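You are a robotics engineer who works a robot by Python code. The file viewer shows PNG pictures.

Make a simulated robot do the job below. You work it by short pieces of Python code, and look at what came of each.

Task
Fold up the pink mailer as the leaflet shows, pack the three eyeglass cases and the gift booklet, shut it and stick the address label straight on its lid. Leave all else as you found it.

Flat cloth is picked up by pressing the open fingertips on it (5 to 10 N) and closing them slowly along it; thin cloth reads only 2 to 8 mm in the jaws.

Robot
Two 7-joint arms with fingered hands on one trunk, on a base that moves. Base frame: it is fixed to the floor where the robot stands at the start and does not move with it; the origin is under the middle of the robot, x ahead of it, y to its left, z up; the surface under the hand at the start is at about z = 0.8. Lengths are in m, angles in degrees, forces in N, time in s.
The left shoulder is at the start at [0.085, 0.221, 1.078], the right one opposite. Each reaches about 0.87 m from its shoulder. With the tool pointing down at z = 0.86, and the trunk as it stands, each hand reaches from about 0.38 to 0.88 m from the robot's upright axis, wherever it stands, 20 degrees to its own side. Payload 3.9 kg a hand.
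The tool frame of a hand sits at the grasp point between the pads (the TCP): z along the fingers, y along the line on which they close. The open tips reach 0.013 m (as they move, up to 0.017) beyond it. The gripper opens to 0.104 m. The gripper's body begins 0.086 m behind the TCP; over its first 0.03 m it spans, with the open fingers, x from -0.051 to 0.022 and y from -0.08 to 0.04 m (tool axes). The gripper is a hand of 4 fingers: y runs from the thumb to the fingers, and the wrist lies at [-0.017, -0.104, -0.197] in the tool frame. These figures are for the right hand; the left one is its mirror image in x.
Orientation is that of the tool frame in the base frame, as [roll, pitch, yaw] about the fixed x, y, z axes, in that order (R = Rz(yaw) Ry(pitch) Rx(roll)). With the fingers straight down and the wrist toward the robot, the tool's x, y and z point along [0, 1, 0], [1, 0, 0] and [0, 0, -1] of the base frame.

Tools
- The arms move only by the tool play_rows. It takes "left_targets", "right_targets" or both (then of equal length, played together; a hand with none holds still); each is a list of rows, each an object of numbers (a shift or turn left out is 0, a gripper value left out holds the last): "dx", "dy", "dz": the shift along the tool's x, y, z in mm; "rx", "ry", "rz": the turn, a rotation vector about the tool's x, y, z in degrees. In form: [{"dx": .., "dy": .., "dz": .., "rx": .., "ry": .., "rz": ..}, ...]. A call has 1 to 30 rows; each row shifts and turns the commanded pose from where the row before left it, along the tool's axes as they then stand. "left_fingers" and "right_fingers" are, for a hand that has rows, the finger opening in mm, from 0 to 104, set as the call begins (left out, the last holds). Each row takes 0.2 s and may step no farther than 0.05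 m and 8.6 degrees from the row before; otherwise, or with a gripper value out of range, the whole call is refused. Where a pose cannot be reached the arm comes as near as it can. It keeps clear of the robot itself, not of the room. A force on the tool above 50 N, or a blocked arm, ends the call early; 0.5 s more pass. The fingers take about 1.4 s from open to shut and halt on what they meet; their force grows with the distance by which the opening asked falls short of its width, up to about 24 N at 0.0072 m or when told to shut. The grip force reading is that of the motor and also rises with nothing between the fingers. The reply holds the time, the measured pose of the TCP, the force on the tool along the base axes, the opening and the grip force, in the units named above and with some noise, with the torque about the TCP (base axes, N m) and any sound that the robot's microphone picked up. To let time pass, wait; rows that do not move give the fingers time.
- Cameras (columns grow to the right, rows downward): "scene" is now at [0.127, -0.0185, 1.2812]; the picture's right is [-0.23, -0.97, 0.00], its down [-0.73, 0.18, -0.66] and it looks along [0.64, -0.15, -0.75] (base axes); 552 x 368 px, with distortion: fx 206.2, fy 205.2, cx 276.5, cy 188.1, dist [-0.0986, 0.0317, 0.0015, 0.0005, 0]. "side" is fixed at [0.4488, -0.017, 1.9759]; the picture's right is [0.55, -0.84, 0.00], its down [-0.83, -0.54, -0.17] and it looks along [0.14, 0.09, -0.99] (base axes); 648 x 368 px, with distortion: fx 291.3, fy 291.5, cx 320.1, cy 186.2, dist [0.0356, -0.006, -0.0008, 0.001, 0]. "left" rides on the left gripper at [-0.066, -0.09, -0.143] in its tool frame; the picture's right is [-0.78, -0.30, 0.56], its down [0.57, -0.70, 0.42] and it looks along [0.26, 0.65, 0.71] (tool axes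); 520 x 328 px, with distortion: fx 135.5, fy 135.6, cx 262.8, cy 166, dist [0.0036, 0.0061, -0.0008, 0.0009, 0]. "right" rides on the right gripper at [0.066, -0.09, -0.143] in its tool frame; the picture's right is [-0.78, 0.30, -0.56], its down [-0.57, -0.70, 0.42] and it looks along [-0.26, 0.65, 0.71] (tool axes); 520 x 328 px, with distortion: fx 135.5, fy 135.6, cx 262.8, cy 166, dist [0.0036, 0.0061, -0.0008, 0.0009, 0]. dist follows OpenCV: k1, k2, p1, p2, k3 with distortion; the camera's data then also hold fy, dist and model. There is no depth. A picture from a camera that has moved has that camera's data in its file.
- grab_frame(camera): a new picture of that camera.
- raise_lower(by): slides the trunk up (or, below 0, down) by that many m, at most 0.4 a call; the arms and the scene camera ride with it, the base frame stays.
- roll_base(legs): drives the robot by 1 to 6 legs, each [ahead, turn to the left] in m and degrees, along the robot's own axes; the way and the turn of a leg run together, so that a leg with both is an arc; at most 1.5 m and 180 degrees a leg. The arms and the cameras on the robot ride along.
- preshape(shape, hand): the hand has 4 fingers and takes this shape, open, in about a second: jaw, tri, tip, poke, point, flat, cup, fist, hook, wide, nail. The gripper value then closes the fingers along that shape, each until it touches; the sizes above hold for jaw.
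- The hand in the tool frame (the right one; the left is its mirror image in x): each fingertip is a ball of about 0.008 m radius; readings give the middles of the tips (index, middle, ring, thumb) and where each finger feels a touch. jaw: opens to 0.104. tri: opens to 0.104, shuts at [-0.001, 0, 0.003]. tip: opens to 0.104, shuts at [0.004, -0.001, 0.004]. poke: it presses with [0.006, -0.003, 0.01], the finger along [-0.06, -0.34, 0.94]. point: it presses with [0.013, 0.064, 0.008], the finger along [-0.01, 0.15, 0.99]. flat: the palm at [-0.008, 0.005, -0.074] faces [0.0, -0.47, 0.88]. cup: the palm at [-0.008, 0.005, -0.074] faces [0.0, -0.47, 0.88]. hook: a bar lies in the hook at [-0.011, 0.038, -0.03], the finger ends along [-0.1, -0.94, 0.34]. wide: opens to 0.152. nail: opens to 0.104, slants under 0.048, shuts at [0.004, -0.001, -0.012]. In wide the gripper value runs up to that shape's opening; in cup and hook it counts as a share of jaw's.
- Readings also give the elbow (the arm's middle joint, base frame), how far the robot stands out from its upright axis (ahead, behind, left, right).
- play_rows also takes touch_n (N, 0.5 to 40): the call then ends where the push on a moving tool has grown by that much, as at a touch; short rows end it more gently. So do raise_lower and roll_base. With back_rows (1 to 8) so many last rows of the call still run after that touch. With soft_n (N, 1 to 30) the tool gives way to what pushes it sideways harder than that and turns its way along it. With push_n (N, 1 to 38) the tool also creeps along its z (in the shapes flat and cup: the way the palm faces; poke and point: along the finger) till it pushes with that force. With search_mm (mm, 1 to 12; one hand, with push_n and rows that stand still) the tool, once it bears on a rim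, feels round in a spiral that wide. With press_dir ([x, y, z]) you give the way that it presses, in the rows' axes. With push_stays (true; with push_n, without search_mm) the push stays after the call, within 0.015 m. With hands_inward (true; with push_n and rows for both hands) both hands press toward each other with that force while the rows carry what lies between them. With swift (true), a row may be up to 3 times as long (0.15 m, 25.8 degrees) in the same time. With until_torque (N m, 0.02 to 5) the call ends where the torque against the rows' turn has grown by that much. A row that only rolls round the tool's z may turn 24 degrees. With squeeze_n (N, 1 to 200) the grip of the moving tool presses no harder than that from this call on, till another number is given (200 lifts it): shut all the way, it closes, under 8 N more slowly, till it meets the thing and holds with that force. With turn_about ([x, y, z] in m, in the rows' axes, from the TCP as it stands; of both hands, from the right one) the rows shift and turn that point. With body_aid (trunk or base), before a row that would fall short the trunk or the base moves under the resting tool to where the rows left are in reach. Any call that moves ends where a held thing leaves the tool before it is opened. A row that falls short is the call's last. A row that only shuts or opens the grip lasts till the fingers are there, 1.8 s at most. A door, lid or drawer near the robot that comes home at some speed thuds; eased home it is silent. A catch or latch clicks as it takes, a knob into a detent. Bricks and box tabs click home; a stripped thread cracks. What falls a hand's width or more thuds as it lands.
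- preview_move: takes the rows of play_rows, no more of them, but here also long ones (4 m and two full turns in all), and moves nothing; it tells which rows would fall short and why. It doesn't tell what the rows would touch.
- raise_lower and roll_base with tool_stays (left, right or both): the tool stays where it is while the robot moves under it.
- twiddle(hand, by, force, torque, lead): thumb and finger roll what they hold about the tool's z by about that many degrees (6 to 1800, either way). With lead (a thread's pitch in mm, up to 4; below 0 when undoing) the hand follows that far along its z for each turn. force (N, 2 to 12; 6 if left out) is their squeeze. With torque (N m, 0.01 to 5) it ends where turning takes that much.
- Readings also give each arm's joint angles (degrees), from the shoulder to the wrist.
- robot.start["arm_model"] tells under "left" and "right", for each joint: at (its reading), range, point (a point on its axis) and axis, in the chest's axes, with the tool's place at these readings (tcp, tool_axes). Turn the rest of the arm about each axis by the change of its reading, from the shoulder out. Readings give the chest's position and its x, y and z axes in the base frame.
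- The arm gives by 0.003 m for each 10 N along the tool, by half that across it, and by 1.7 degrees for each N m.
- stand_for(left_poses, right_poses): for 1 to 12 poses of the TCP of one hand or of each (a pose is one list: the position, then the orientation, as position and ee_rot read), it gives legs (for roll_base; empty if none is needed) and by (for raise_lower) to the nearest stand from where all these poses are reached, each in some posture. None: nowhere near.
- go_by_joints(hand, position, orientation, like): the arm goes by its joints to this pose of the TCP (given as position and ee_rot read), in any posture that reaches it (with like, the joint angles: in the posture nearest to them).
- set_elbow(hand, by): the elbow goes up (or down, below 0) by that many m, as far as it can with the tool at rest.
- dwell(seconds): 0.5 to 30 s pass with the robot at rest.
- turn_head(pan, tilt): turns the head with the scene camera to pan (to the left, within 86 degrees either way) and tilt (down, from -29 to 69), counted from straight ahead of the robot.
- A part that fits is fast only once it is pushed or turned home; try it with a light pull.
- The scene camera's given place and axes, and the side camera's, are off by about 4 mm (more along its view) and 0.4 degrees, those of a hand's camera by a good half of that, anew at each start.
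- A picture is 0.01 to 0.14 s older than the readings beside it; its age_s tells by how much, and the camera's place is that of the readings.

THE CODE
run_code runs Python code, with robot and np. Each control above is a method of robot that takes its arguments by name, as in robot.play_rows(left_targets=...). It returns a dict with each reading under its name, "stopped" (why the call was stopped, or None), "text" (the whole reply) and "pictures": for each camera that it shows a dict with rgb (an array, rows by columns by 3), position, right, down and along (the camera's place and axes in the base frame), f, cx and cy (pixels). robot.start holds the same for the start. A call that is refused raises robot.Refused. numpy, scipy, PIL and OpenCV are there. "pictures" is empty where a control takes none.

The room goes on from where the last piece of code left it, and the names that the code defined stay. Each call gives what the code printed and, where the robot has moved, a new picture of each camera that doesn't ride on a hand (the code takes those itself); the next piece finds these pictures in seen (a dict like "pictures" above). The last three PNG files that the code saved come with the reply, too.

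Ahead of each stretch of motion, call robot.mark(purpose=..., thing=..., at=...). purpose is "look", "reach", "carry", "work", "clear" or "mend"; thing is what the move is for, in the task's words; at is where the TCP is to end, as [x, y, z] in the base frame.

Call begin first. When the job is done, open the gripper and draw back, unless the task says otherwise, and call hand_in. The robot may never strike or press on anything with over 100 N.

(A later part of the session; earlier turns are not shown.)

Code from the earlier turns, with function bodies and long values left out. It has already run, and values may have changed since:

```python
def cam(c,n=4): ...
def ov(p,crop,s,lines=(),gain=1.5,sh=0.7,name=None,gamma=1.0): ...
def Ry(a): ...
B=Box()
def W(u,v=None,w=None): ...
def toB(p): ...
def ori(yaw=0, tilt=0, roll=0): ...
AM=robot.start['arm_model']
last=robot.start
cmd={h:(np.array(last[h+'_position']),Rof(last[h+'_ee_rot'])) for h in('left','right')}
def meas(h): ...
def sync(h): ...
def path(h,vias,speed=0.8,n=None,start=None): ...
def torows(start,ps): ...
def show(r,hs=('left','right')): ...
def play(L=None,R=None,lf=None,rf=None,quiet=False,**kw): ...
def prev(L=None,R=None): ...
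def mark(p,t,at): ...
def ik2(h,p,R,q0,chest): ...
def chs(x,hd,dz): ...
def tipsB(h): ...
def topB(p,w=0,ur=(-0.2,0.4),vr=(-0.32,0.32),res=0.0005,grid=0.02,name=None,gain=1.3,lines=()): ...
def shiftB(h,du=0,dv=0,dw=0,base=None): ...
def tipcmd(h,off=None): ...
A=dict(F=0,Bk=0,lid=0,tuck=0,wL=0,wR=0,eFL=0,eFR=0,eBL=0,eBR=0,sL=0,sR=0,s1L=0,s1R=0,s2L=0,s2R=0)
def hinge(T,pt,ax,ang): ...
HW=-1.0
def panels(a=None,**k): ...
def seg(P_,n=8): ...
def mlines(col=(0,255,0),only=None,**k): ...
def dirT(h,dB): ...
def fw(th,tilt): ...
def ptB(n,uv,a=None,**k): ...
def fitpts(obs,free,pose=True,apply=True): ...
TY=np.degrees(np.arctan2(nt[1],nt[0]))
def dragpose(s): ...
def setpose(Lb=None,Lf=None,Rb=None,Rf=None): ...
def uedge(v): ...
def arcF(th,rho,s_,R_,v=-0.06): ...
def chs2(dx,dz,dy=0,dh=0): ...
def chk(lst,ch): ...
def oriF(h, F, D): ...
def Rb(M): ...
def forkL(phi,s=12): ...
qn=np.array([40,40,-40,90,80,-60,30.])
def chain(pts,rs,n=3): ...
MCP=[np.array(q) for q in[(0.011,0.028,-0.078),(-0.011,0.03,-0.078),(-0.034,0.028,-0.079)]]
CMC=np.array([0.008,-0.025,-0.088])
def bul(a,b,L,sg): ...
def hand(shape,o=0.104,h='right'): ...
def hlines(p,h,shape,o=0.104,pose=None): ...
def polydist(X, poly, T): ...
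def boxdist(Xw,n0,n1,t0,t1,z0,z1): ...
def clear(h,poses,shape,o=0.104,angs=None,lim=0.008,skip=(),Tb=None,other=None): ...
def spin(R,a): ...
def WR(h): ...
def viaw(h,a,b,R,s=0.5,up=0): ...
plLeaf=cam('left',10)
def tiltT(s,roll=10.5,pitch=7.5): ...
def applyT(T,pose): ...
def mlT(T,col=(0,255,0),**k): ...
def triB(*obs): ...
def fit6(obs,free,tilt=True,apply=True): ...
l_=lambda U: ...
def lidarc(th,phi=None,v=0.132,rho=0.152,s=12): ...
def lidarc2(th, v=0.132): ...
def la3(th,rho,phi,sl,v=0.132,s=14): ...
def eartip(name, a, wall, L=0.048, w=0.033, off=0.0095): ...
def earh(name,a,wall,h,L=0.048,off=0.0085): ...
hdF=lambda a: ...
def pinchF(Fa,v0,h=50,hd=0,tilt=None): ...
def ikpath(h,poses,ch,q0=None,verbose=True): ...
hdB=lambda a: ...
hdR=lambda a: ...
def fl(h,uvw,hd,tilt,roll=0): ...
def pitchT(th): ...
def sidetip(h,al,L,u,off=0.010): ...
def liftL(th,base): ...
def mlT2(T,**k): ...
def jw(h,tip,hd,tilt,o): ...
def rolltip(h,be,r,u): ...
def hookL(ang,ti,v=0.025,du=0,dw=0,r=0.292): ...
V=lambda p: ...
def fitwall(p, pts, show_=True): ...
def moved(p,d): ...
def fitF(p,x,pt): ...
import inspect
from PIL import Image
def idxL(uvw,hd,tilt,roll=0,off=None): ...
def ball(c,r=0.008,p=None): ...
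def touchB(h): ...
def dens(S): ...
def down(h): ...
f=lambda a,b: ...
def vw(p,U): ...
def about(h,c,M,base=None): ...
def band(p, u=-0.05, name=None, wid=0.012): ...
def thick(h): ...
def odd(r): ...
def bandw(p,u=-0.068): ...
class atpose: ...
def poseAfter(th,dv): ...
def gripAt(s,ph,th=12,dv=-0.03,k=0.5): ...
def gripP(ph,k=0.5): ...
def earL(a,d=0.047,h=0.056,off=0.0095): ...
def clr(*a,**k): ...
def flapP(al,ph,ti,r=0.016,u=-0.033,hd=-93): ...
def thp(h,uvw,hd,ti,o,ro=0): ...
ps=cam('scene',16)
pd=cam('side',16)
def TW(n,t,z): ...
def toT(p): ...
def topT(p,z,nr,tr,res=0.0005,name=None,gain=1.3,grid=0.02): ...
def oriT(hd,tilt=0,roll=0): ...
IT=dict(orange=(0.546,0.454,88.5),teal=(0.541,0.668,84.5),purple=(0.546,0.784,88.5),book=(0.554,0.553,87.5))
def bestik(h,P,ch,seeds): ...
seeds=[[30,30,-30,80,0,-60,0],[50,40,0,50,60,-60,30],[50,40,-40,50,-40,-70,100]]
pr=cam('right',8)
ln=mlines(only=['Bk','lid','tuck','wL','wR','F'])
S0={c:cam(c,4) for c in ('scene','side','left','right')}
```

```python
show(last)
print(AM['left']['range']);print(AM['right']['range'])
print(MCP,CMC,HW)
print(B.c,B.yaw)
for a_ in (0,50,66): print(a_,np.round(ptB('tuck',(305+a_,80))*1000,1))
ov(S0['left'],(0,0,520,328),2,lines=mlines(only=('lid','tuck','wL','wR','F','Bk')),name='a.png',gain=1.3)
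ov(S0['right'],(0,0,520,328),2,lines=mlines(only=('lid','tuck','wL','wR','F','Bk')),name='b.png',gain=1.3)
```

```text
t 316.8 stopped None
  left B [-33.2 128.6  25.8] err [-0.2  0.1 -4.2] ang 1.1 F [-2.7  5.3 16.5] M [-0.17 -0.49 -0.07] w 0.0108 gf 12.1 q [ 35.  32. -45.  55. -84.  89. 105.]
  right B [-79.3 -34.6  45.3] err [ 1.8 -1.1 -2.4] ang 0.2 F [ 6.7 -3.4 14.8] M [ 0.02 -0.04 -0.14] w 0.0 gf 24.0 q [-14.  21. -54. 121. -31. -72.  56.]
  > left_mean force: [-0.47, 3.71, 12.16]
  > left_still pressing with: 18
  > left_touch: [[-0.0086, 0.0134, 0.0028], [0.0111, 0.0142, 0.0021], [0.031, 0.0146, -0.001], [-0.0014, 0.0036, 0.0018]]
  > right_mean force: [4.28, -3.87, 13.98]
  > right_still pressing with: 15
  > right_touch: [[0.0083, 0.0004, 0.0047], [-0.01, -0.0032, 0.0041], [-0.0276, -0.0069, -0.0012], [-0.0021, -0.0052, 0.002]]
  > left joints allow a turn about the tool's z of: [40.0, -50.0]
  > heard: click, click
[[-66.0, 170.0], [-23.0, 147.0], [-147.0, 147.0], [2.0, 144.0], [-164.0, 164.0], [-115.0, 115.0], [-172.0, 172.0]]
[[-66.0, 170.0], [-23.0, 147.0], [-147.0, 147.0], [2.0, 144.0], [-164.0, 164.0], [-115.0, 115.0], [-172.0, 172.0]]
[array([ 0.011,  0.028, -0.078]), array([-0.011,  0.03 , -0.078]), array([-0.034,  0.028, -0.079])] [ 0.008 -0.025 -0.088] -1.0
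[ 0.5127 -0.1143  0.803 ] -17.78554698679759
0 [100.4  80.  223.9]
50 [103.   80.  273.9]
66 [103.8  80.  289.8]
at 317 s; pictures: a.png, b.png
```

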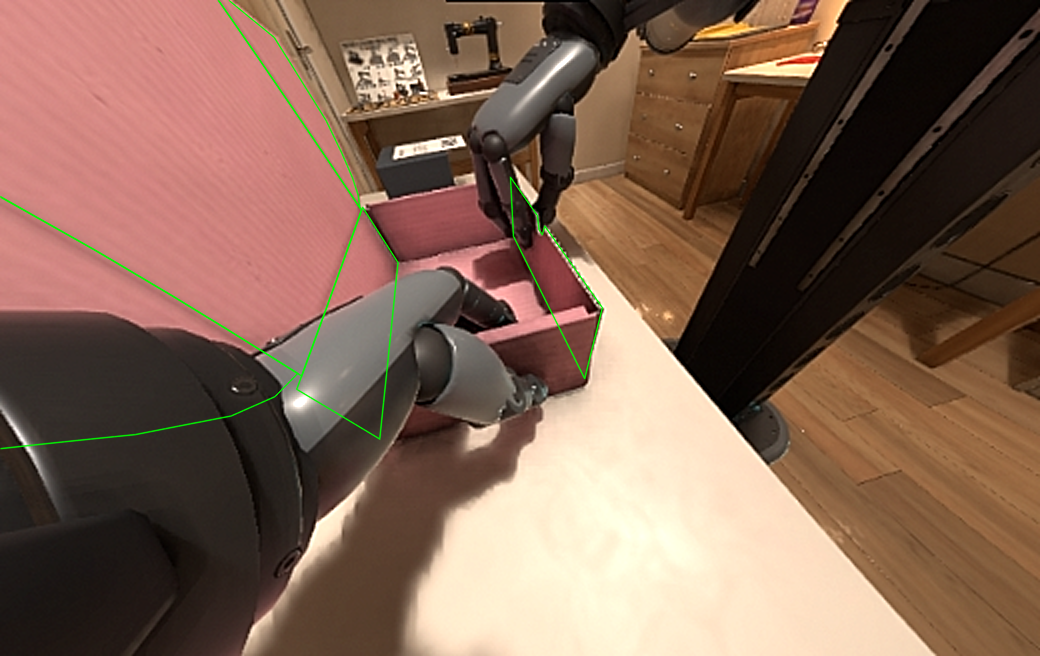

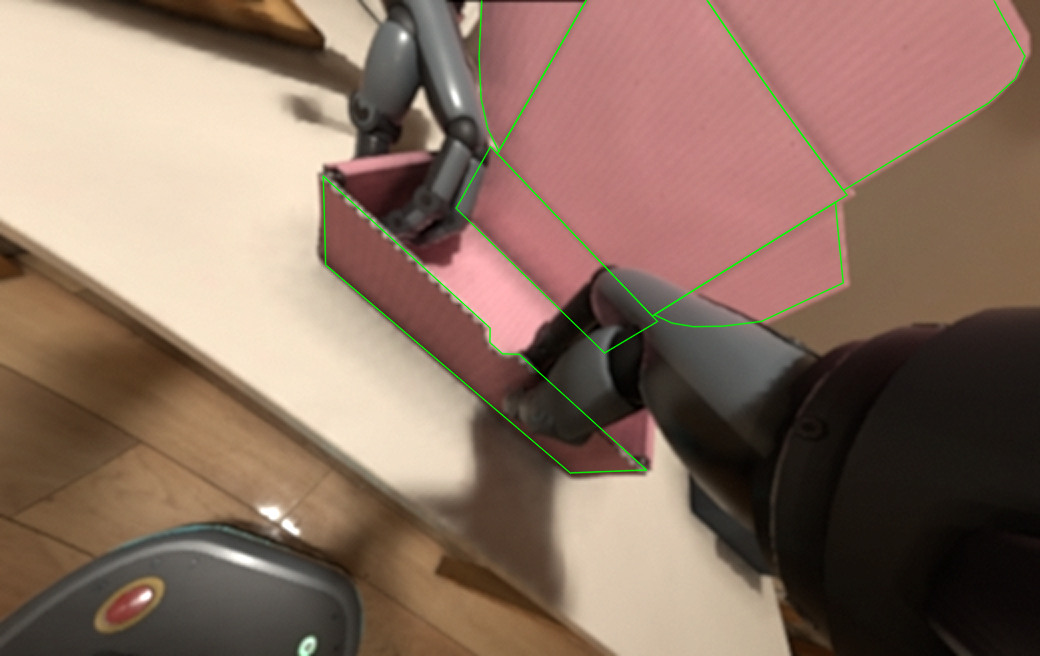

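```python
ch=chs2(0,0)
cT=np.array([100.5,0,226.5])/1000   # tuck crease (real, ~3 higher)
def tuckpose(th,ro,a=50,v=80,lead=0):
    # pinch at a above crease, tuck bent th from the lid
    el=84+th
    p=cT+np.array([np.cos(np.radians(el))*a,v,np.sin(np.radians(el))*a])/1000
    R=Rb(Ry(-(th+lead)+6))@ori(0,0,ro)
    return (W(p),R)
Lup=(W(-0.025,0.15,0.13),ori(-80,0,-15))
for ro in (-20,-45,-70,-90):
    print('roll',ro)
    P0=tuckpose(3,ro);pre=(P0[0]-P0[1][:,2]*0.06,P0[1])
    ps=path('left',[Lup,pre,P0],start=meas('left'))
    o=ikpath('left',ps,ch,verbose=False)
    print('  approach',[ (np.round(q).astype(int).tolist(),round(e,3)) for q,e in o[3::4]+[o[-1]]])
    o2=ikpath('left',[tuckpose(t,ro) for t in range(10,111,10)],ch,q0=o[-1][0],verbose=False)
    print('  fold',[ (np.round(q).astype(int).tolist(),round(e,3)) for q,e in o2[::2]])
```

```text
roll -20
  approach [([57, 67, -80, 91, -52, 56, 113], np.float64(0.0)), ([78, 78, -95, 100, -43, 42, 138], np.float64(0.0)), ([116, 73, -130, 104, -31, 25, 163], np.float64(0.0)), ([131, 59, -147, 108, -9, 8, 172], np.float64(0.204)), ([127, 54, -147, 109, -7, 0, 172], np.float64(0.126))]
  fold [([44, 56, -49, 125, 42, -64, 72], np.float64(0.0)), ([13, 32, -33, 131, 8, -60, 51], np.float64(0.0)), ([6, 45, -42, 126, -33, -33, 83], np.float64(0.0)), ([-19, 8, -30, 123, 0, 0, 7], np.float64(0.001)), ([-6, 32, -43, 115, 47, 38, -30], np.float64(0.0)), ([11, 33, -59, 92, 42, 72, -28], np.float64(0.0))]
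roll -45
  approach [([57, 67, -81, 91, -51, 57, 113], np.float64(0.0)), ([70, 77, -90, 96, -31, 47, 128], np.float64(0.0)), ([89, 80, -109, 100, -14, 32, 144], np.float64(0.0)), ([33, 58, -29, 119, 71, -53, 61], np.float64(0.0)), ([31, 52, -33, 119, 62, -52, 64], np.float64(0.0))]
  fold [([23, 45, -28, 122, 53, -52, 58], np.float64(0.0)), ([23, 64, -48, 123, 6, -15, 96], np.float64(0.0)), ([2, 44, -33, 116, -22, 1, 89], np.float64(0.0)), ([-6, 31, -31, 111, -5, 21, 48], np.float64(0.0)), ([3, 38, -43, 101, 21, 46, 16], np.float64(0.0)), ([14, 34, -52, 81, 20, 73, 6], np.float64(0.0))]
roll -70
  approach [([57, 67, -80, 90, -51, 57, 112], np.float64(0.0)), ([62, 72, -85, 89, -27, 55, 119], np.float64(0.0)), ([67, 76, -92, 91, -5, 47, 128], np.float64(0.0)), ([71, 79, -98, 103, 22, 29, 128], np.float64(0.0)), ([62, 74, -87, 115, 56, 9, 100], np.float64(0.0)), ([62, 74, -87, 115, 56, 9, 100], np.float64(0.0))]
  fold [([48, 72, -73, 116, 54, 7, 91], np.float64(0.0)), ([23, 62, -52, 113, 29, 14, 85], np.float64(0.0)), ([15, 52, -46, 106, 18, 29, 73], np.float64(0.0)), ([14, 46, -47, 95, 14, 47, 58], np.float64(0.0)), ([18, 38, -48, 80, 8, 67, 46], np.float64(0.0)), ([32, 36, -66, 65, 18, 89, 24], np.float64(0.0))]
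roll -90
  approach [([57, 66, -80, 90, -51, 58, 111], np.float64(0.0)), ([58, 69, -83, 84, -25, 61, 114], np.float64(0.0)), ([58, 69, -87, 82, -3, 59, 121], np.float64(0.0)), ([57, 71, -90, 89, 21, 49, 124], np.float64(0.0)), ([51, 71, -83, 104, 48, 32, 113], np.float64(0.0)), ([49, 67, -79, 108, 54, 25, 105], np.float64(0.0))]
  fold [([44, 66, -75, 107, 51, 28, 100], np.float64(0.0)), ([34, 59, -67, 100, 39, 40, 90], np.float64(0.0)), ([28, 49, -60, 89, 24, 54, 82], np.float64(0.0)), ([26, 39, -54, 74, 11, 71, 74], np.float64(0.0)), ([38, 38, -71, 62, 20, 89, 53], np.float64(0.0)), ([50, 31, -91, 45, 28, 108, 32], np.float64(0.001))]
at 317 s; pictures: none, as the robot has not moved
```

```python
def tuckP(th,lead,ro=-78,a=43,v=85):
    el=84+th
    p=cT+np.array([np.cos(np.radians(el))*a,v,np.sin(np.radians(el))*a])/1000
    return (W(p),Rb(Ry(-(th+lead)+6))@ori(0,0,ro))
P0=tuckP(3,10)
def back(P,d): return (P[0]-P[1][:,2]*d,P[1])
st=meas('left')
L1=[(W(-0.033,0.129,0.045),ori(-88.5,1,-29)),(W(-0.028,0.133,0.10),ori(-84,0,-22))]
psA=path('left',L1,start=st,speed=0.6)
clr('left',psA,'jaw',0.056,lim=0.008,skip=('s1L',),other=('right','jaw',0.003,meas('right')))
L2=[(W(0.0,0.165,0.20),ori(-55,0,-35)),(W(0.07,0.175,0.28),ori(-15,0,-65)),back(P0,0.055)]
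psB=path('left',L2,start=L1[-1])
print(len(psA),len(psB))
clr('left',psB,'jaw',0.056,lim=0.015,other=('right','jaw',0.003,meas('right')))
psC=path('left',[P0],start=L2[-1],speed=0.5)
clr('left',psC,'jaw',0.056,lim=0.015)
o=ikpath('left',psA+psB+psC,ch)
ths=[3,6,12,20,28,36,45,54,63,72,81,90,97,101];lds=[17,22,25,26,26,26,24,21,17,13,9,5,2,0]
psD=[tuckP(t,l) for t,l in zip(ths,lds)]
clr('left',psD,'jaw',0.003,angs=[{'tuck':t} for t in ths],lim=0.015,skip=('tuck',))
o2=ikpath('left',psD,ch,q0=o[-1][0])
```

```text
left ('palm', 's2L') [(0, 7)]
    left ('ring', 's2L') [(0, 8), (2, 7)]
4 16
    left clear
    left clear
    0 [ 54.  44. -85.  62. -49.  72. 101.] 0.0
    1 [ 55.  50. -84.  70. -50.  69. 104.] 0.0
    2 [ 56.  55. -83.  77. -51.  65. 107.] 0.0
    3 [ 57.  57. -83.  80. -51.  64. 109.] 0.0
    4 [ 57.  58. -83.  81. -49.  64. 110.] 0.0
    5 [ 59.  61. -84.  83. -45.  63. 113.] 0.0
    6 [ 60.  65. -85.  84. -41.  62. 117.] 0.0
    7 [ 62.  68. -87.  86. -36.  61. 121.] 0.0
    8 [ 65.  71. -89.  87. -32.  59. 126.] 0.0
    9 [ 65.  73. -90.  88. -26.  57. 128.] 0.0
    10 [ 66.  74. -91.  88. -20.  56. 129.] 0.0
    11 [ 66.  76. -92.  89. -14.  55. 131.] 0.0
    12 [ 67.  77. -94.  90.  -9.  52. 132.] 0.0
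    13 [ 67.  78. -95.  92.  -3.  50. 133.] 0.0
    14 [ 67.  79. -96.  94.   4.  46. 134.] 0.0
    15 [ 67.  80. -97.  96.  10.  42. 134.] 0.0
    16 [ 62.  80. -93.  99.  19.  38. 127.] 0.0
    17 [ 56.  78. -87. 103.  30.  33. 117.] 0.0
    18 [ 51.  76. -82. 106.  39.  29. 109.] 0.0
    19 [ 49.  75. -79. 106.  42.  28. 105.] 0.0
    20 [ 48.  74. -78. 107.  44.  26. 103.] 0.0
    21 [ 47.  72. -76. 108.  46.  23. 100.] 0.0
    22 [ 46.  70. -75. 109.  48.  20.  96.] 0.0
    23 [ 45.  68. -74. 109.  49.  19.  95.] 0.0
    left ('ring', 'lid') [(10, 15), (11, 13), (12, 11), (13, 10)]
    0 [ 40.  66. -69. 107.  46.  22.  90.] 0.0
    1 [ 35.  63. -65. 105.  41.  26.  85.] 0.0
    2 [ 31.  59. -61. 102.  36.  32.  80.] 0.0
    3 [ 28.  56. -58.  98.  30.  38.  76.] 0.0
    4 [ 26.  52. -56.  95.  25.  44.  72.] 0.0
    5 [ 24.  48. -53.  90.  19.  50.  69.] 0.0
    6 [ 22.  44. -51.  86.  14.  56.  67.] 0.0
    7 [ 22.  42. -50.  82.  11.  61.  64.] 0.0
    8 [ 22.  40. -50.  79.   9.  66.  60.] 0.0
    9 [ 23.  38. -50.  75.   8.  71.  57.] 0.0
    10 [ 25.  36. -51.  71.   7.  76.  53.] 0.0
    11 [ 27.  36. -54.  67.   9.  81.  48.] 0.0
    12 [ 31.  36. -61.  65.  13.  85.  42.] 0.0
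    13 [ 34.  37. -65.  63.  16.  88.  38.] 0.0
at 317 s; pictures: none, as the robot has not moved
```

```python
pm,Rm=meas('left')
cmd['left']=(W(-0.033,0.129,0.020),cmd['left'][1])
pre0=back(P0,0.05)
first=[(W(-0.033,0.129,0.024),cmd['left'][1]),(W(-0.033,0.129,0.031),cmd['left'][1])]
ps=first+path('left',L1+L2[:-1]+[pre0],start=first[-1],speed=0.8)
print(len(ps))
txt=clr('left',ps[2:],'jaw',0.056,lim=0.006,skip=('s1L',),other=('right','jaw',0.003,meas('right')))
r=prev(L=ps)
```

```text
20
    left clear
every row is in reach
left fingertips at the last pose, as now bent (base frame): [[0.665, -0.027, 1.09], [0.669, -0.025, 1.072], [0.674, -0.019, 1.053], [0.646, -0.019, 1.081]]
at 317 s; pictures: scene, side
```

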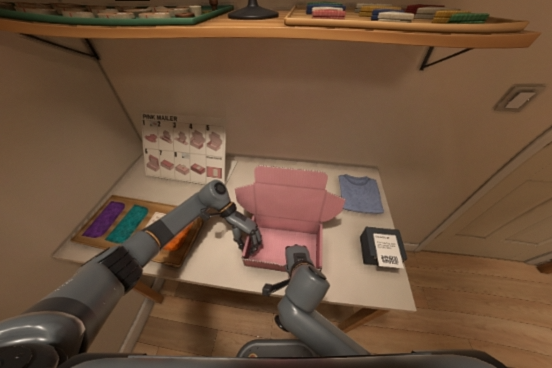

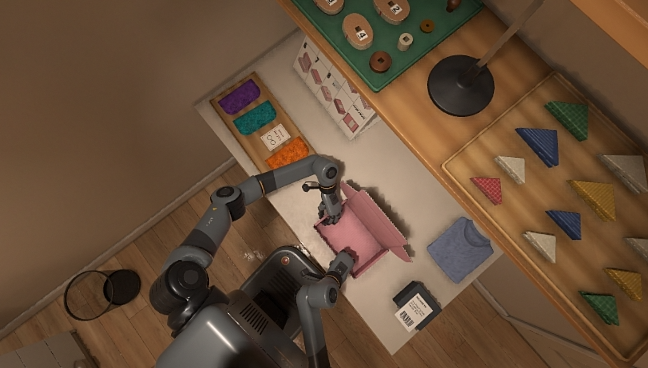

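```python
mark('reach','tuck flap of the mailer lid',P0[0])
r=play(L=ps,lf=56,squeeze_n=200)
sync('left')
S1={c:cam(c,4) for c in ('scene','side','left','right')}
ov(S1['left'],(0,0,520,328),2,lines=mlines(only=('lid','tuck','wL','wR','F','Bk')),name='a.png',gain=1.3)
ov(S1['right'],(100,0,520,250),3,lines=mlines(only=('lid','tuck','wL','wR','F','Bk')),name='b.png',gain=1.3)
ov(S1['scene'],(180,110,380,290),5,lines=mlines(only=('lid','tuck','wL','wR','F','Bk')),name='c.png',gain=1.2)
```

```text
t 321.3 stopped None
  left B [ 98.5 132.6 277.3] err [-3.  -1.3 -2.5] ang 0.4 F [-0.2 -0.3  0.4] M [0.01 0.   0.01] w 0.0562 gf 0.1 q [ 16.  48. -28.  91. -42.  36. 165.]
  right B [-79.6 -34.5  45.1] err [ 1.6 -1.  -2.6] ang 0.1 F [ 2.1 -1.1 14.3] M [ 0.02 -0.04 -0.12] w 0.0 gf 24.6 q [-14.  21. -54. 122. -31. -72.  56.]
  > right_still pressing with: 15
  > right_touch: [[0.0088, -0.0011, 0.0056], [-0.0095, -0.0042, 0.0039], [-0.0286, -0.0069, -0.0006], [-0.0021, -0.0045, 0.0015]]
  > left joints allow a turn about the tool's z of: [110.0, -30.0]
at 321 s; pictures: scene, side, a.png, b.png, c.png
```

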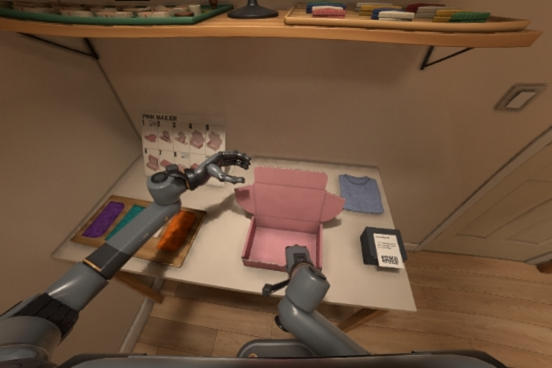

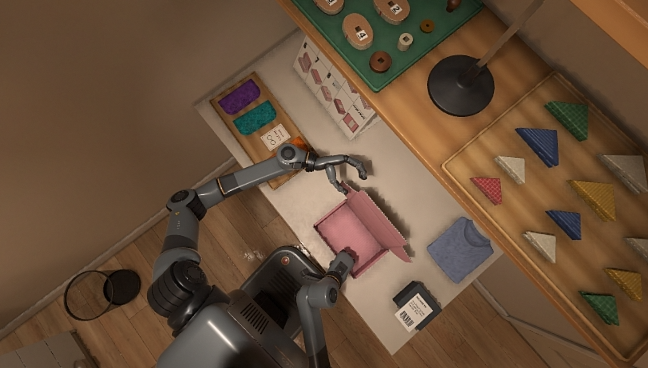

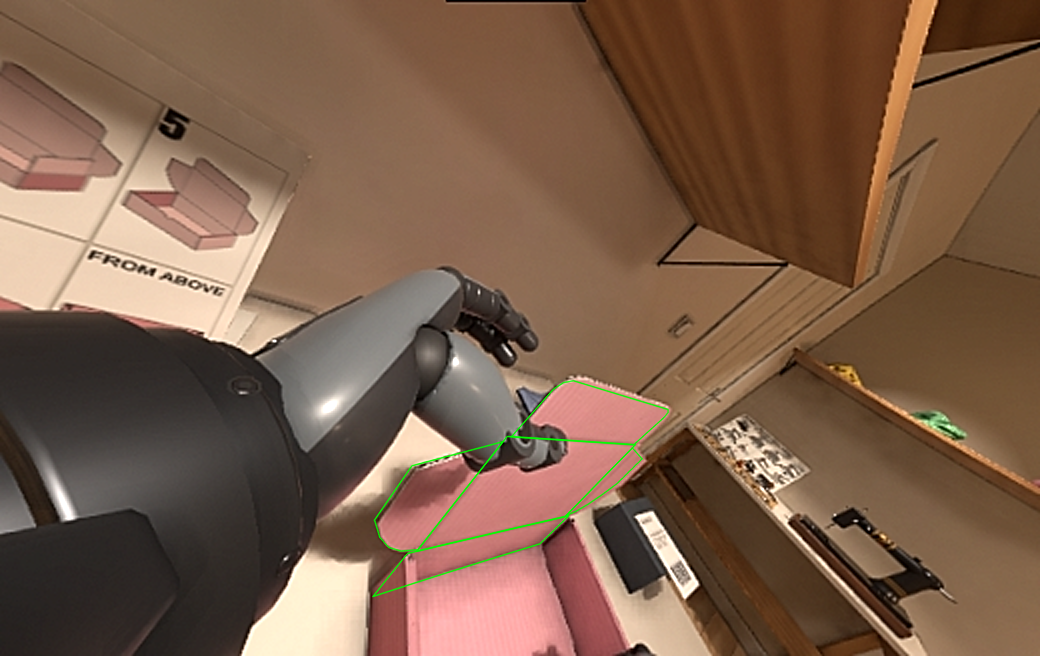

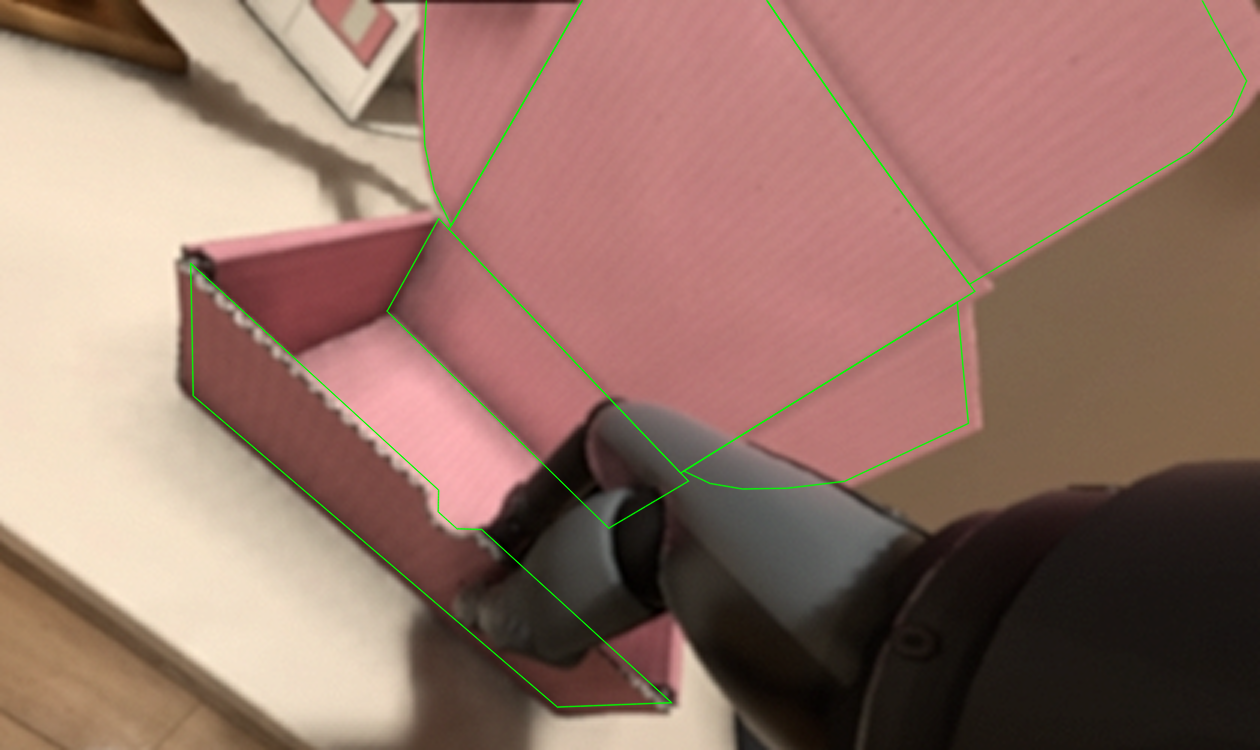

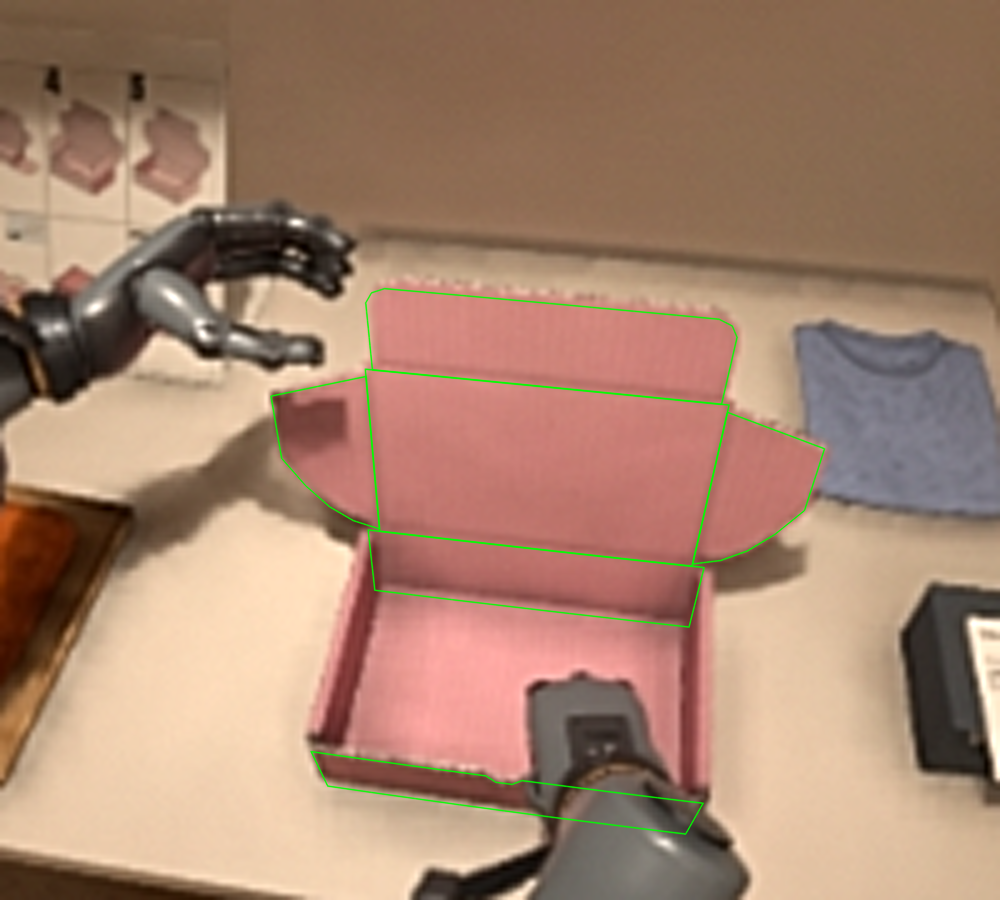

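```python
ps=path('left',[P0],n=3)+[P0]*4
r=play(L=ps,lf=0)
print(thick('left')); print(np.round(tipsB('left'),1))
S2={c:cam(c,4) for c in ('scene','left','right')}
ov(S2['left'],(150,80,400,328),4,lines=mlines(only=('lid','tuck','wL','wR','F','Bk')),name='a.png',gain=1.3)
ov(S2['scene'],(180,110,380,290),5,lines=mlines(only=('lid','tuck','wL','wR','F','Bk')),name='c.png',gain=1.2)
```

```text
t 323.2 stopped None
  left B [104.6  86.7 270.7] err [1.9 1.7 1.3] ang 0.3 F [-0.3  0.1 -0.1] M [-0.01  0.02 -0.03] w 0.0071 gf 0.1 q [ 20.  47. -37.  93. -37.  28. 160.]
  right B [-79.8 -34.4  45. ] err [ 1.3 -0.9 -2.7] ang 0.1 F [ 1.7 -2.5 14.4] M [ 0.09 -0.02 -0.12] w 0.0 gf 23.8 q [-14.  21. -54. 121. -31. -72.  56.]
  > left_mean force: [0.24, -0.08, 0.19]
  > right_mean force: [0.83, -2.1, 13.95]
  > right_still pressing with: 15
  > right_touch: [[0.0076, -0.001, 0.0046], [-0.0099, -0.0044, 0.004], [-0.0279, -0.0073, -0.0011], [-0.0023, -0.0046, 0.0025]]
  > left joints allow a turn about the tool's z of: [110.0, -60.0]
None
[[109.8  81.4 277.2]
 [114.8  84.6 260.8]
 [118.   92.5 242.2]
 [ 88.7  84.  268. ]]
at 323 s; pictures: scene, side, a.png, c.png
```

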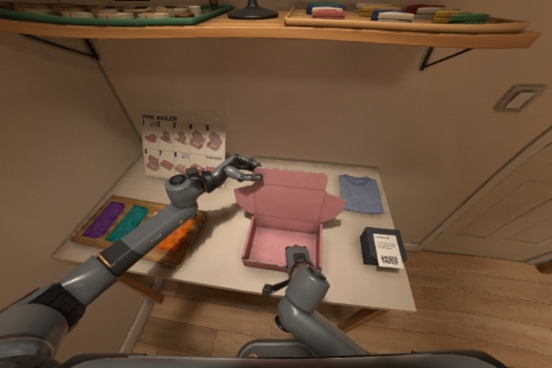

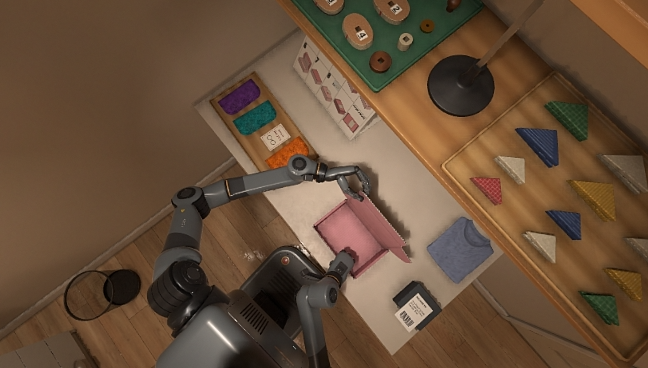

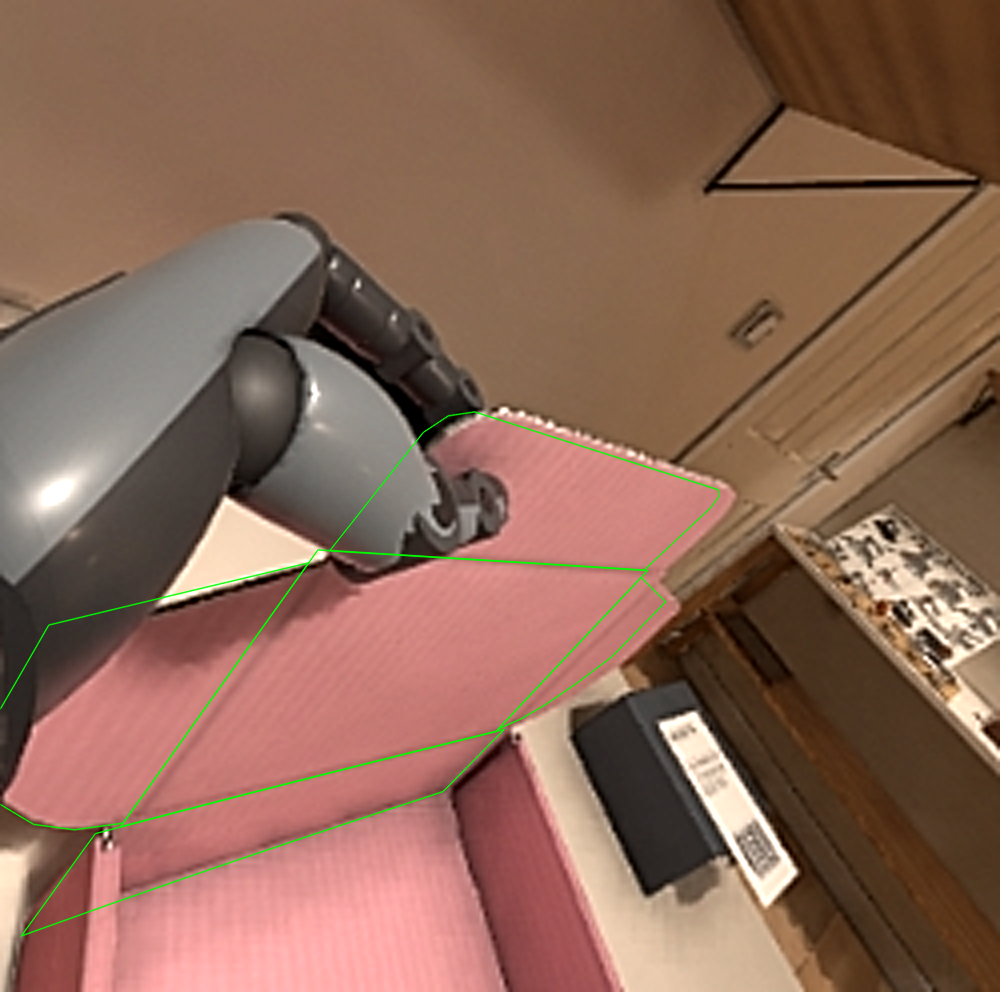

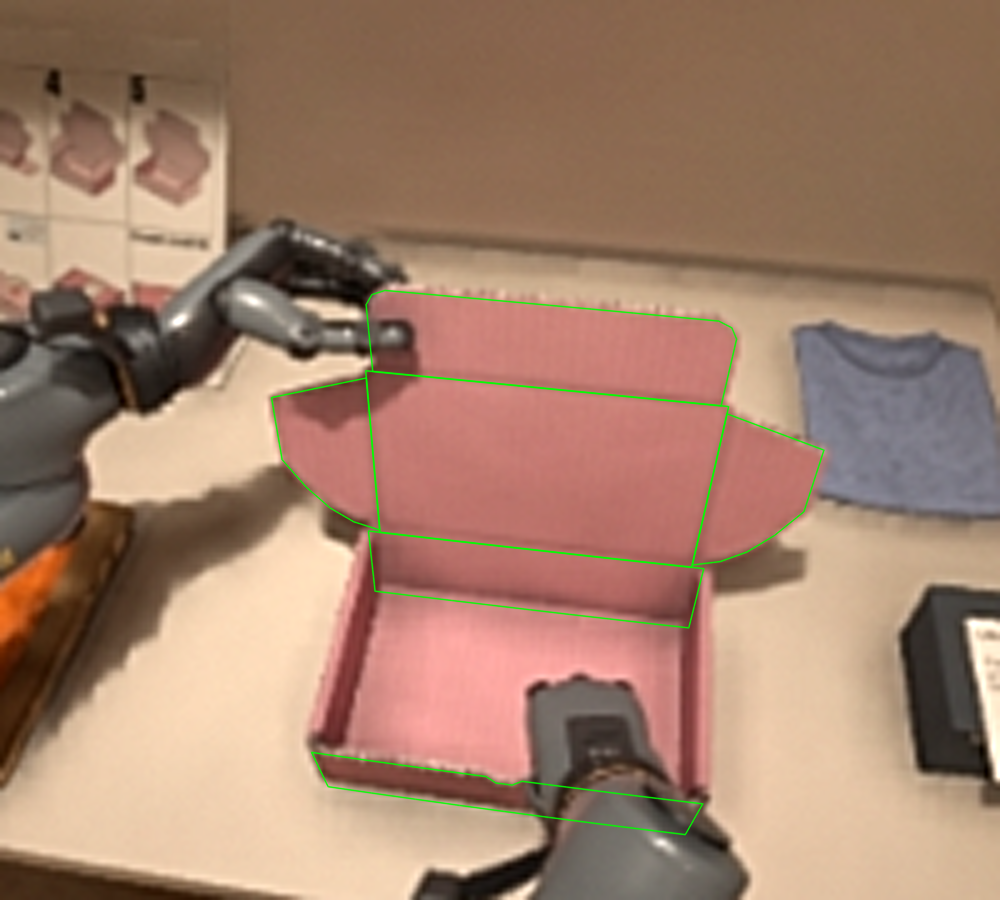

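```python
cT=np.array([98.5,0,226.5])/1000
ths=[3,4,7,12,19,27,35,40];lds=[13,19,24,27,28,28,28,27]
psD=[tuckP(t,l) for t,l in zip(ths,lds)]
mark('work','tuck flap of the mailer lid',tuckP(101,0)[0])
r=play(L=psD)
print(thick('left')); print(np.round(tipsB('left'),1))
S2={c:cam(c,4) for c in ('scene','left','right')}
ov(S2['left'],(100,40,400,328),3,lines=mlines(only=('lid','tuck','wL','wR','F','Bk'),tuck=40),name='a.png',gain=1.3)
ov(S2['right'],(100,0,520,250),3,lines=mlines(only=('lid','tuck','wL','wR','F','Bk'),tuck=40),name='b.png',gain=1.3)
ov(S2['scene'],(180,110,380,290),5,lines=mlines(only=('lid','tuck','wL','wR','F','Bk'),tuck=40),name='c.png',gain=1.2)
```

```text
t 325.3 stopped None
  left B [ 76.5  86.7 262.7] err [2.  1.7 0.6] ang 0.9 F [-1.   2.7  4.8] M [-0.1   0.29  0.  ] w 0.0 gf 23.9 q [ 11.  19. -19.  78. -31.  61.  95.]
  right B [-79.3 -34.4  45.1] err [ 1.9 -0.9 -2.6] ang 0.1 F [ 3.5 -2.2 13.7] M [ 0.01 -0.01 -0.11] w 0.0 gf 24.2 q [-14.  21. -54. 121. -31. -72.  56.]
  > left_touch: [[-0.0105, 0.0051, 0.0046], [0.0072, -0.0067, -0.0003], -, [-0.0012, -0.0049, 0.0036]]
  > right_still pressing with: 15
  > right_touch: [[0.0084, -0.0008, 0.0048], [-0.01, -0.0039, 0.0041], [-0.0282, -0.0073, -0.0005], [-0.0022, -0.005, 0.0026]]
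  > left joints allow a turn about the tool's z of: [300.0, -110.0]
[(70.8, 80.1, 271.8), (79.4, 88.3, 253.4), None, (73.8, 82.8, 258.7)]
[[ 75.5  80.5 273.5]
 [ 85.7  88.6 257.4]
 [101.7  91.4 248.9]
 [ 69.   83.4 256.4]]
at 325 s; pictures: scene, side, a.png, b.png, c.png
```

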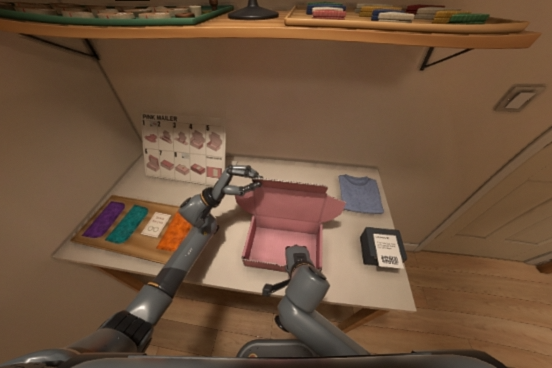

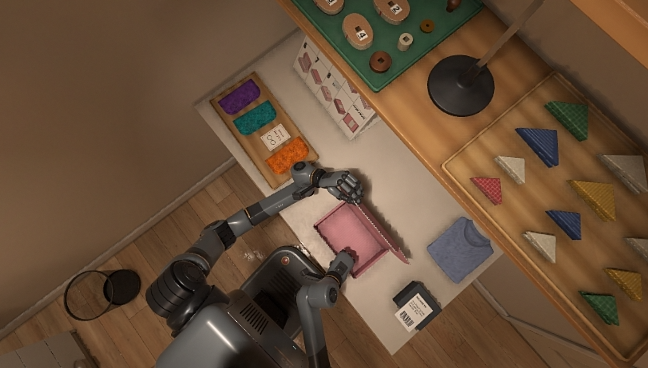

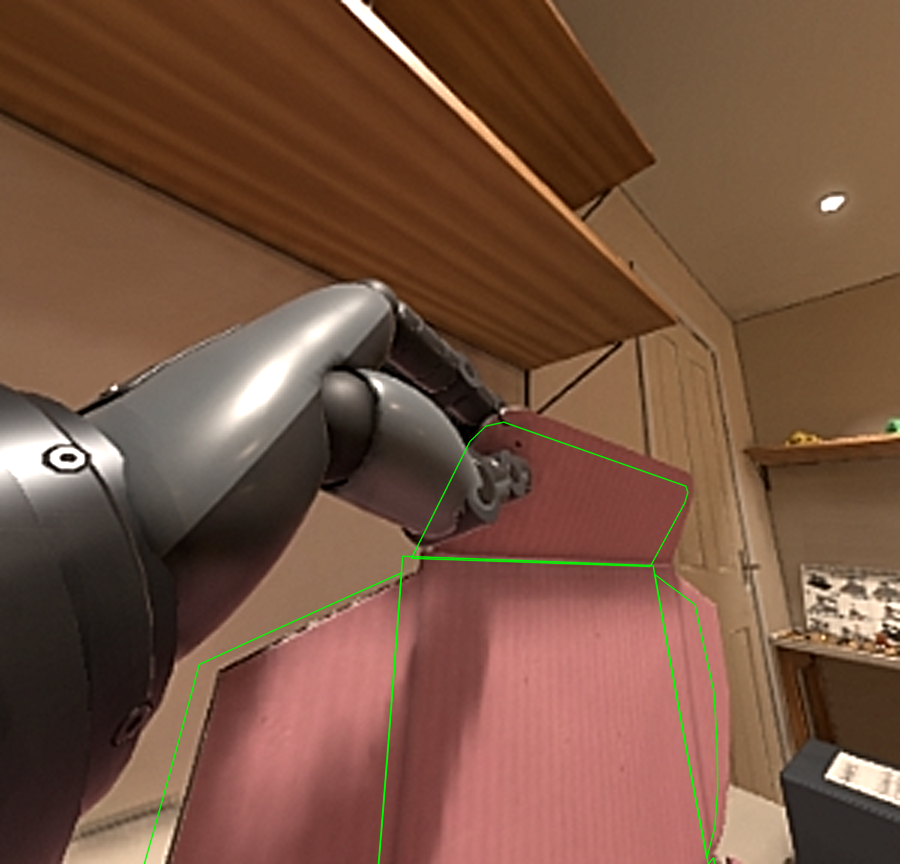

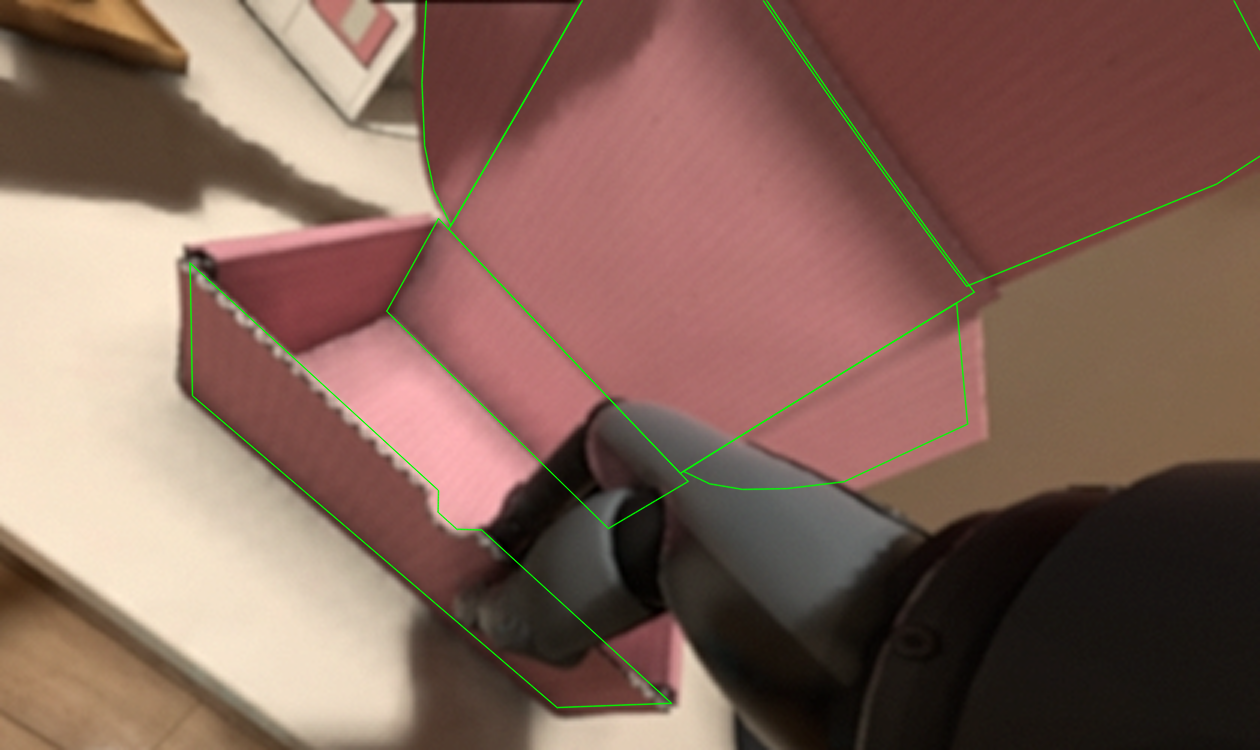

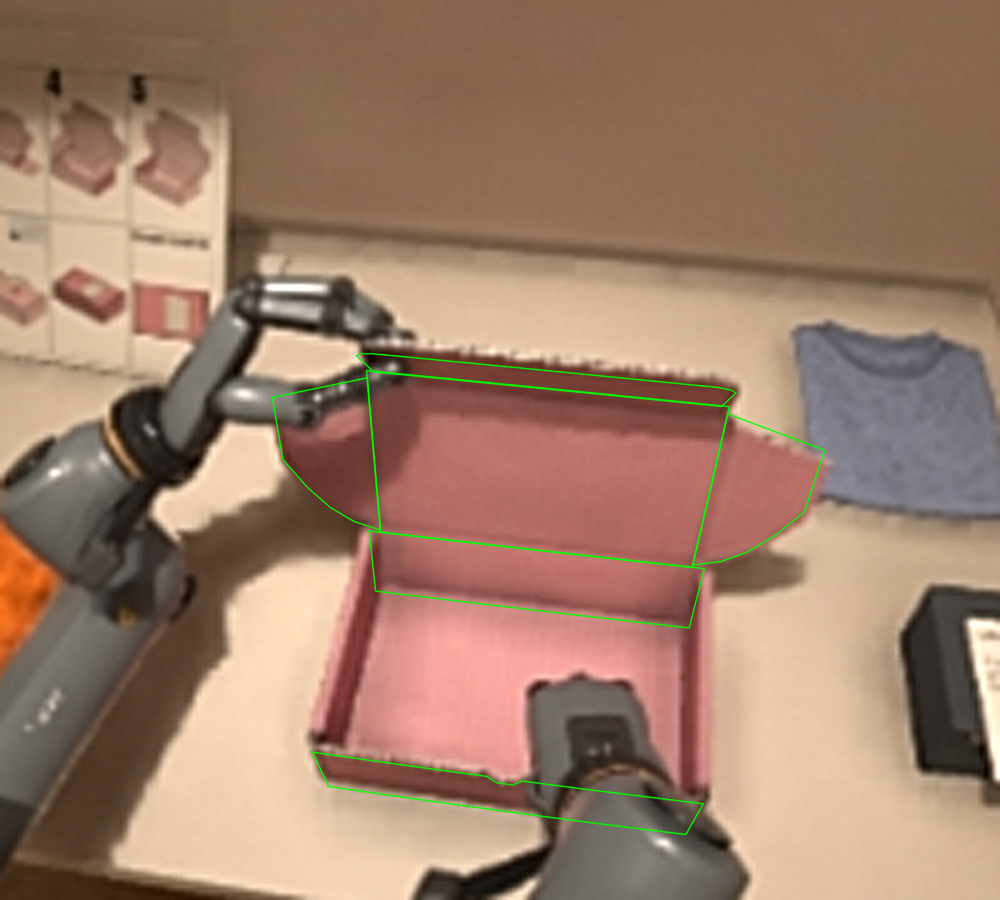

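```python
def tuckQ(phi,hand_,c=(94,227),a=38,off=3.0,v=85,ro=-78):
    d=np.array([-np.sin(np.radians(phi)),0,np.cos(np.radians(phi))]);n=np.array([d[2],0,-d[0]])
    return (W((np.array([c[0],v,c[1]])+a*d+off*n)/1000),Rb(Ry(-hand_))@ori(0,0,ro))
phis=[29,37,47,58,69,80,89,95,97];hs=[63,68,74,80,87,93,99,102,103];cs=[89,90,91,92,93,94,94,94,94]
psE=[tuckQ(p,h,c=(c,227)) for p,h,c in zip(phis,hs,cs)]
print(np.round(toB(cmd['left'][0])*1000,1),[np.round(toB(p[0])*1000,1).tolist() for p in psE])
txt=clr('left',psE,'jaw',0.003,angs=[{'tuck':p+3,'lid':2} for p in phis],lim=0.008,skip=('tuck',))
r=prev(L=psE)
if 'every row is in reach' in r['text']:
    r=play(L=psE)
    print(thick('left')); print(np.round(tipsB('left'),1))
    S2={c:cam(c,4) for c in ('scene','left','right','side')}
    k=dict(only=('lid','tuck','wL','wR','F','Bk'),tuck=100,lid=2)
    ov(S2['left'],(100,40,400,328),3,lines=mlines(**k),name='a.png',gain=1.3)
    ov(S2['right'],(100,0,520,250),3,lines=mlines(**k),name='b.png',gain=1.3)
    ov(S2['scene'],(180,110,380,290),5,lines=mlines(**k),name='c.png',gain=1.2)
```

```text
[ 74.5  85.  262.1] [[73.2, 85.0, 261.7], [69.5, 85.0, 259.2], [65.3, 85.0, 255.1], [61.4, 85.0, 249.7], [58.6, 85.0, 243.4], [57.1, 85.0, 236.6], [56.1, 85.0, 230.7], [55.9, 85.0, 226.7], [55.9, 85.0, 225.3]]
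    left clear
every row is in reach
left fingertips at the last pose, as now bent (base frame): [[0.585, -0.054, 1.037], [0.605, -0.051, 1.031], [0.622, -0.054, 1.036], [0.592, -0.052, 1.02]]
t 327.6 stopped None
  left B [ 57.8  87.  225.6] err [1.9 2.  0.3] ang 0.7 F [-0.8  2.6  1.2] M [-0.07  0.08 -0.06] w 0.0 gf 23.7 q [ 24.  13. -20.  48. -29.  99.  52.]
  right B [-79.4 -34.5  44.9] err [ 1.7 -1.  -2.8] ang 0.1 F [ 2.8 -1.4 15.6] M [ 0.01 -0.01 -0.11] w 0.0 gf 24.0 q [-14.  21. -54. 121. -31. -72.  56.]
  > left_touch: [[-0.0088, 0.0, 0.0045], [0.0098, -0.0031, 0.0015], -, [0.0016, -0.0054, 0.0024]]
  > right_still pressing with: 15
  > right_touch: [[0.008, 0.0, 0.0042], [-0.0097, -0.0042, 0.0037], [-0.0282, -0.0071, -0.0012], [-0.0013, -0.0046, 0.0021]]
  > left joints allow a turn about the tool's z of: [250.0, -160.0]
[(50.3, 80.7, 223.9), (68.1, 87.6, 224.9), None, (61.1, 84.9, 220.8)]
[[ 50.2  81.  229. ]
 [ 68.8  87.2 230.1]
 [ 85.7  91.9 232.3]
 [ 61.3  84.5 216.6]]
at 328 s; pictures: scene, side, a.png, b.png, c.png
```

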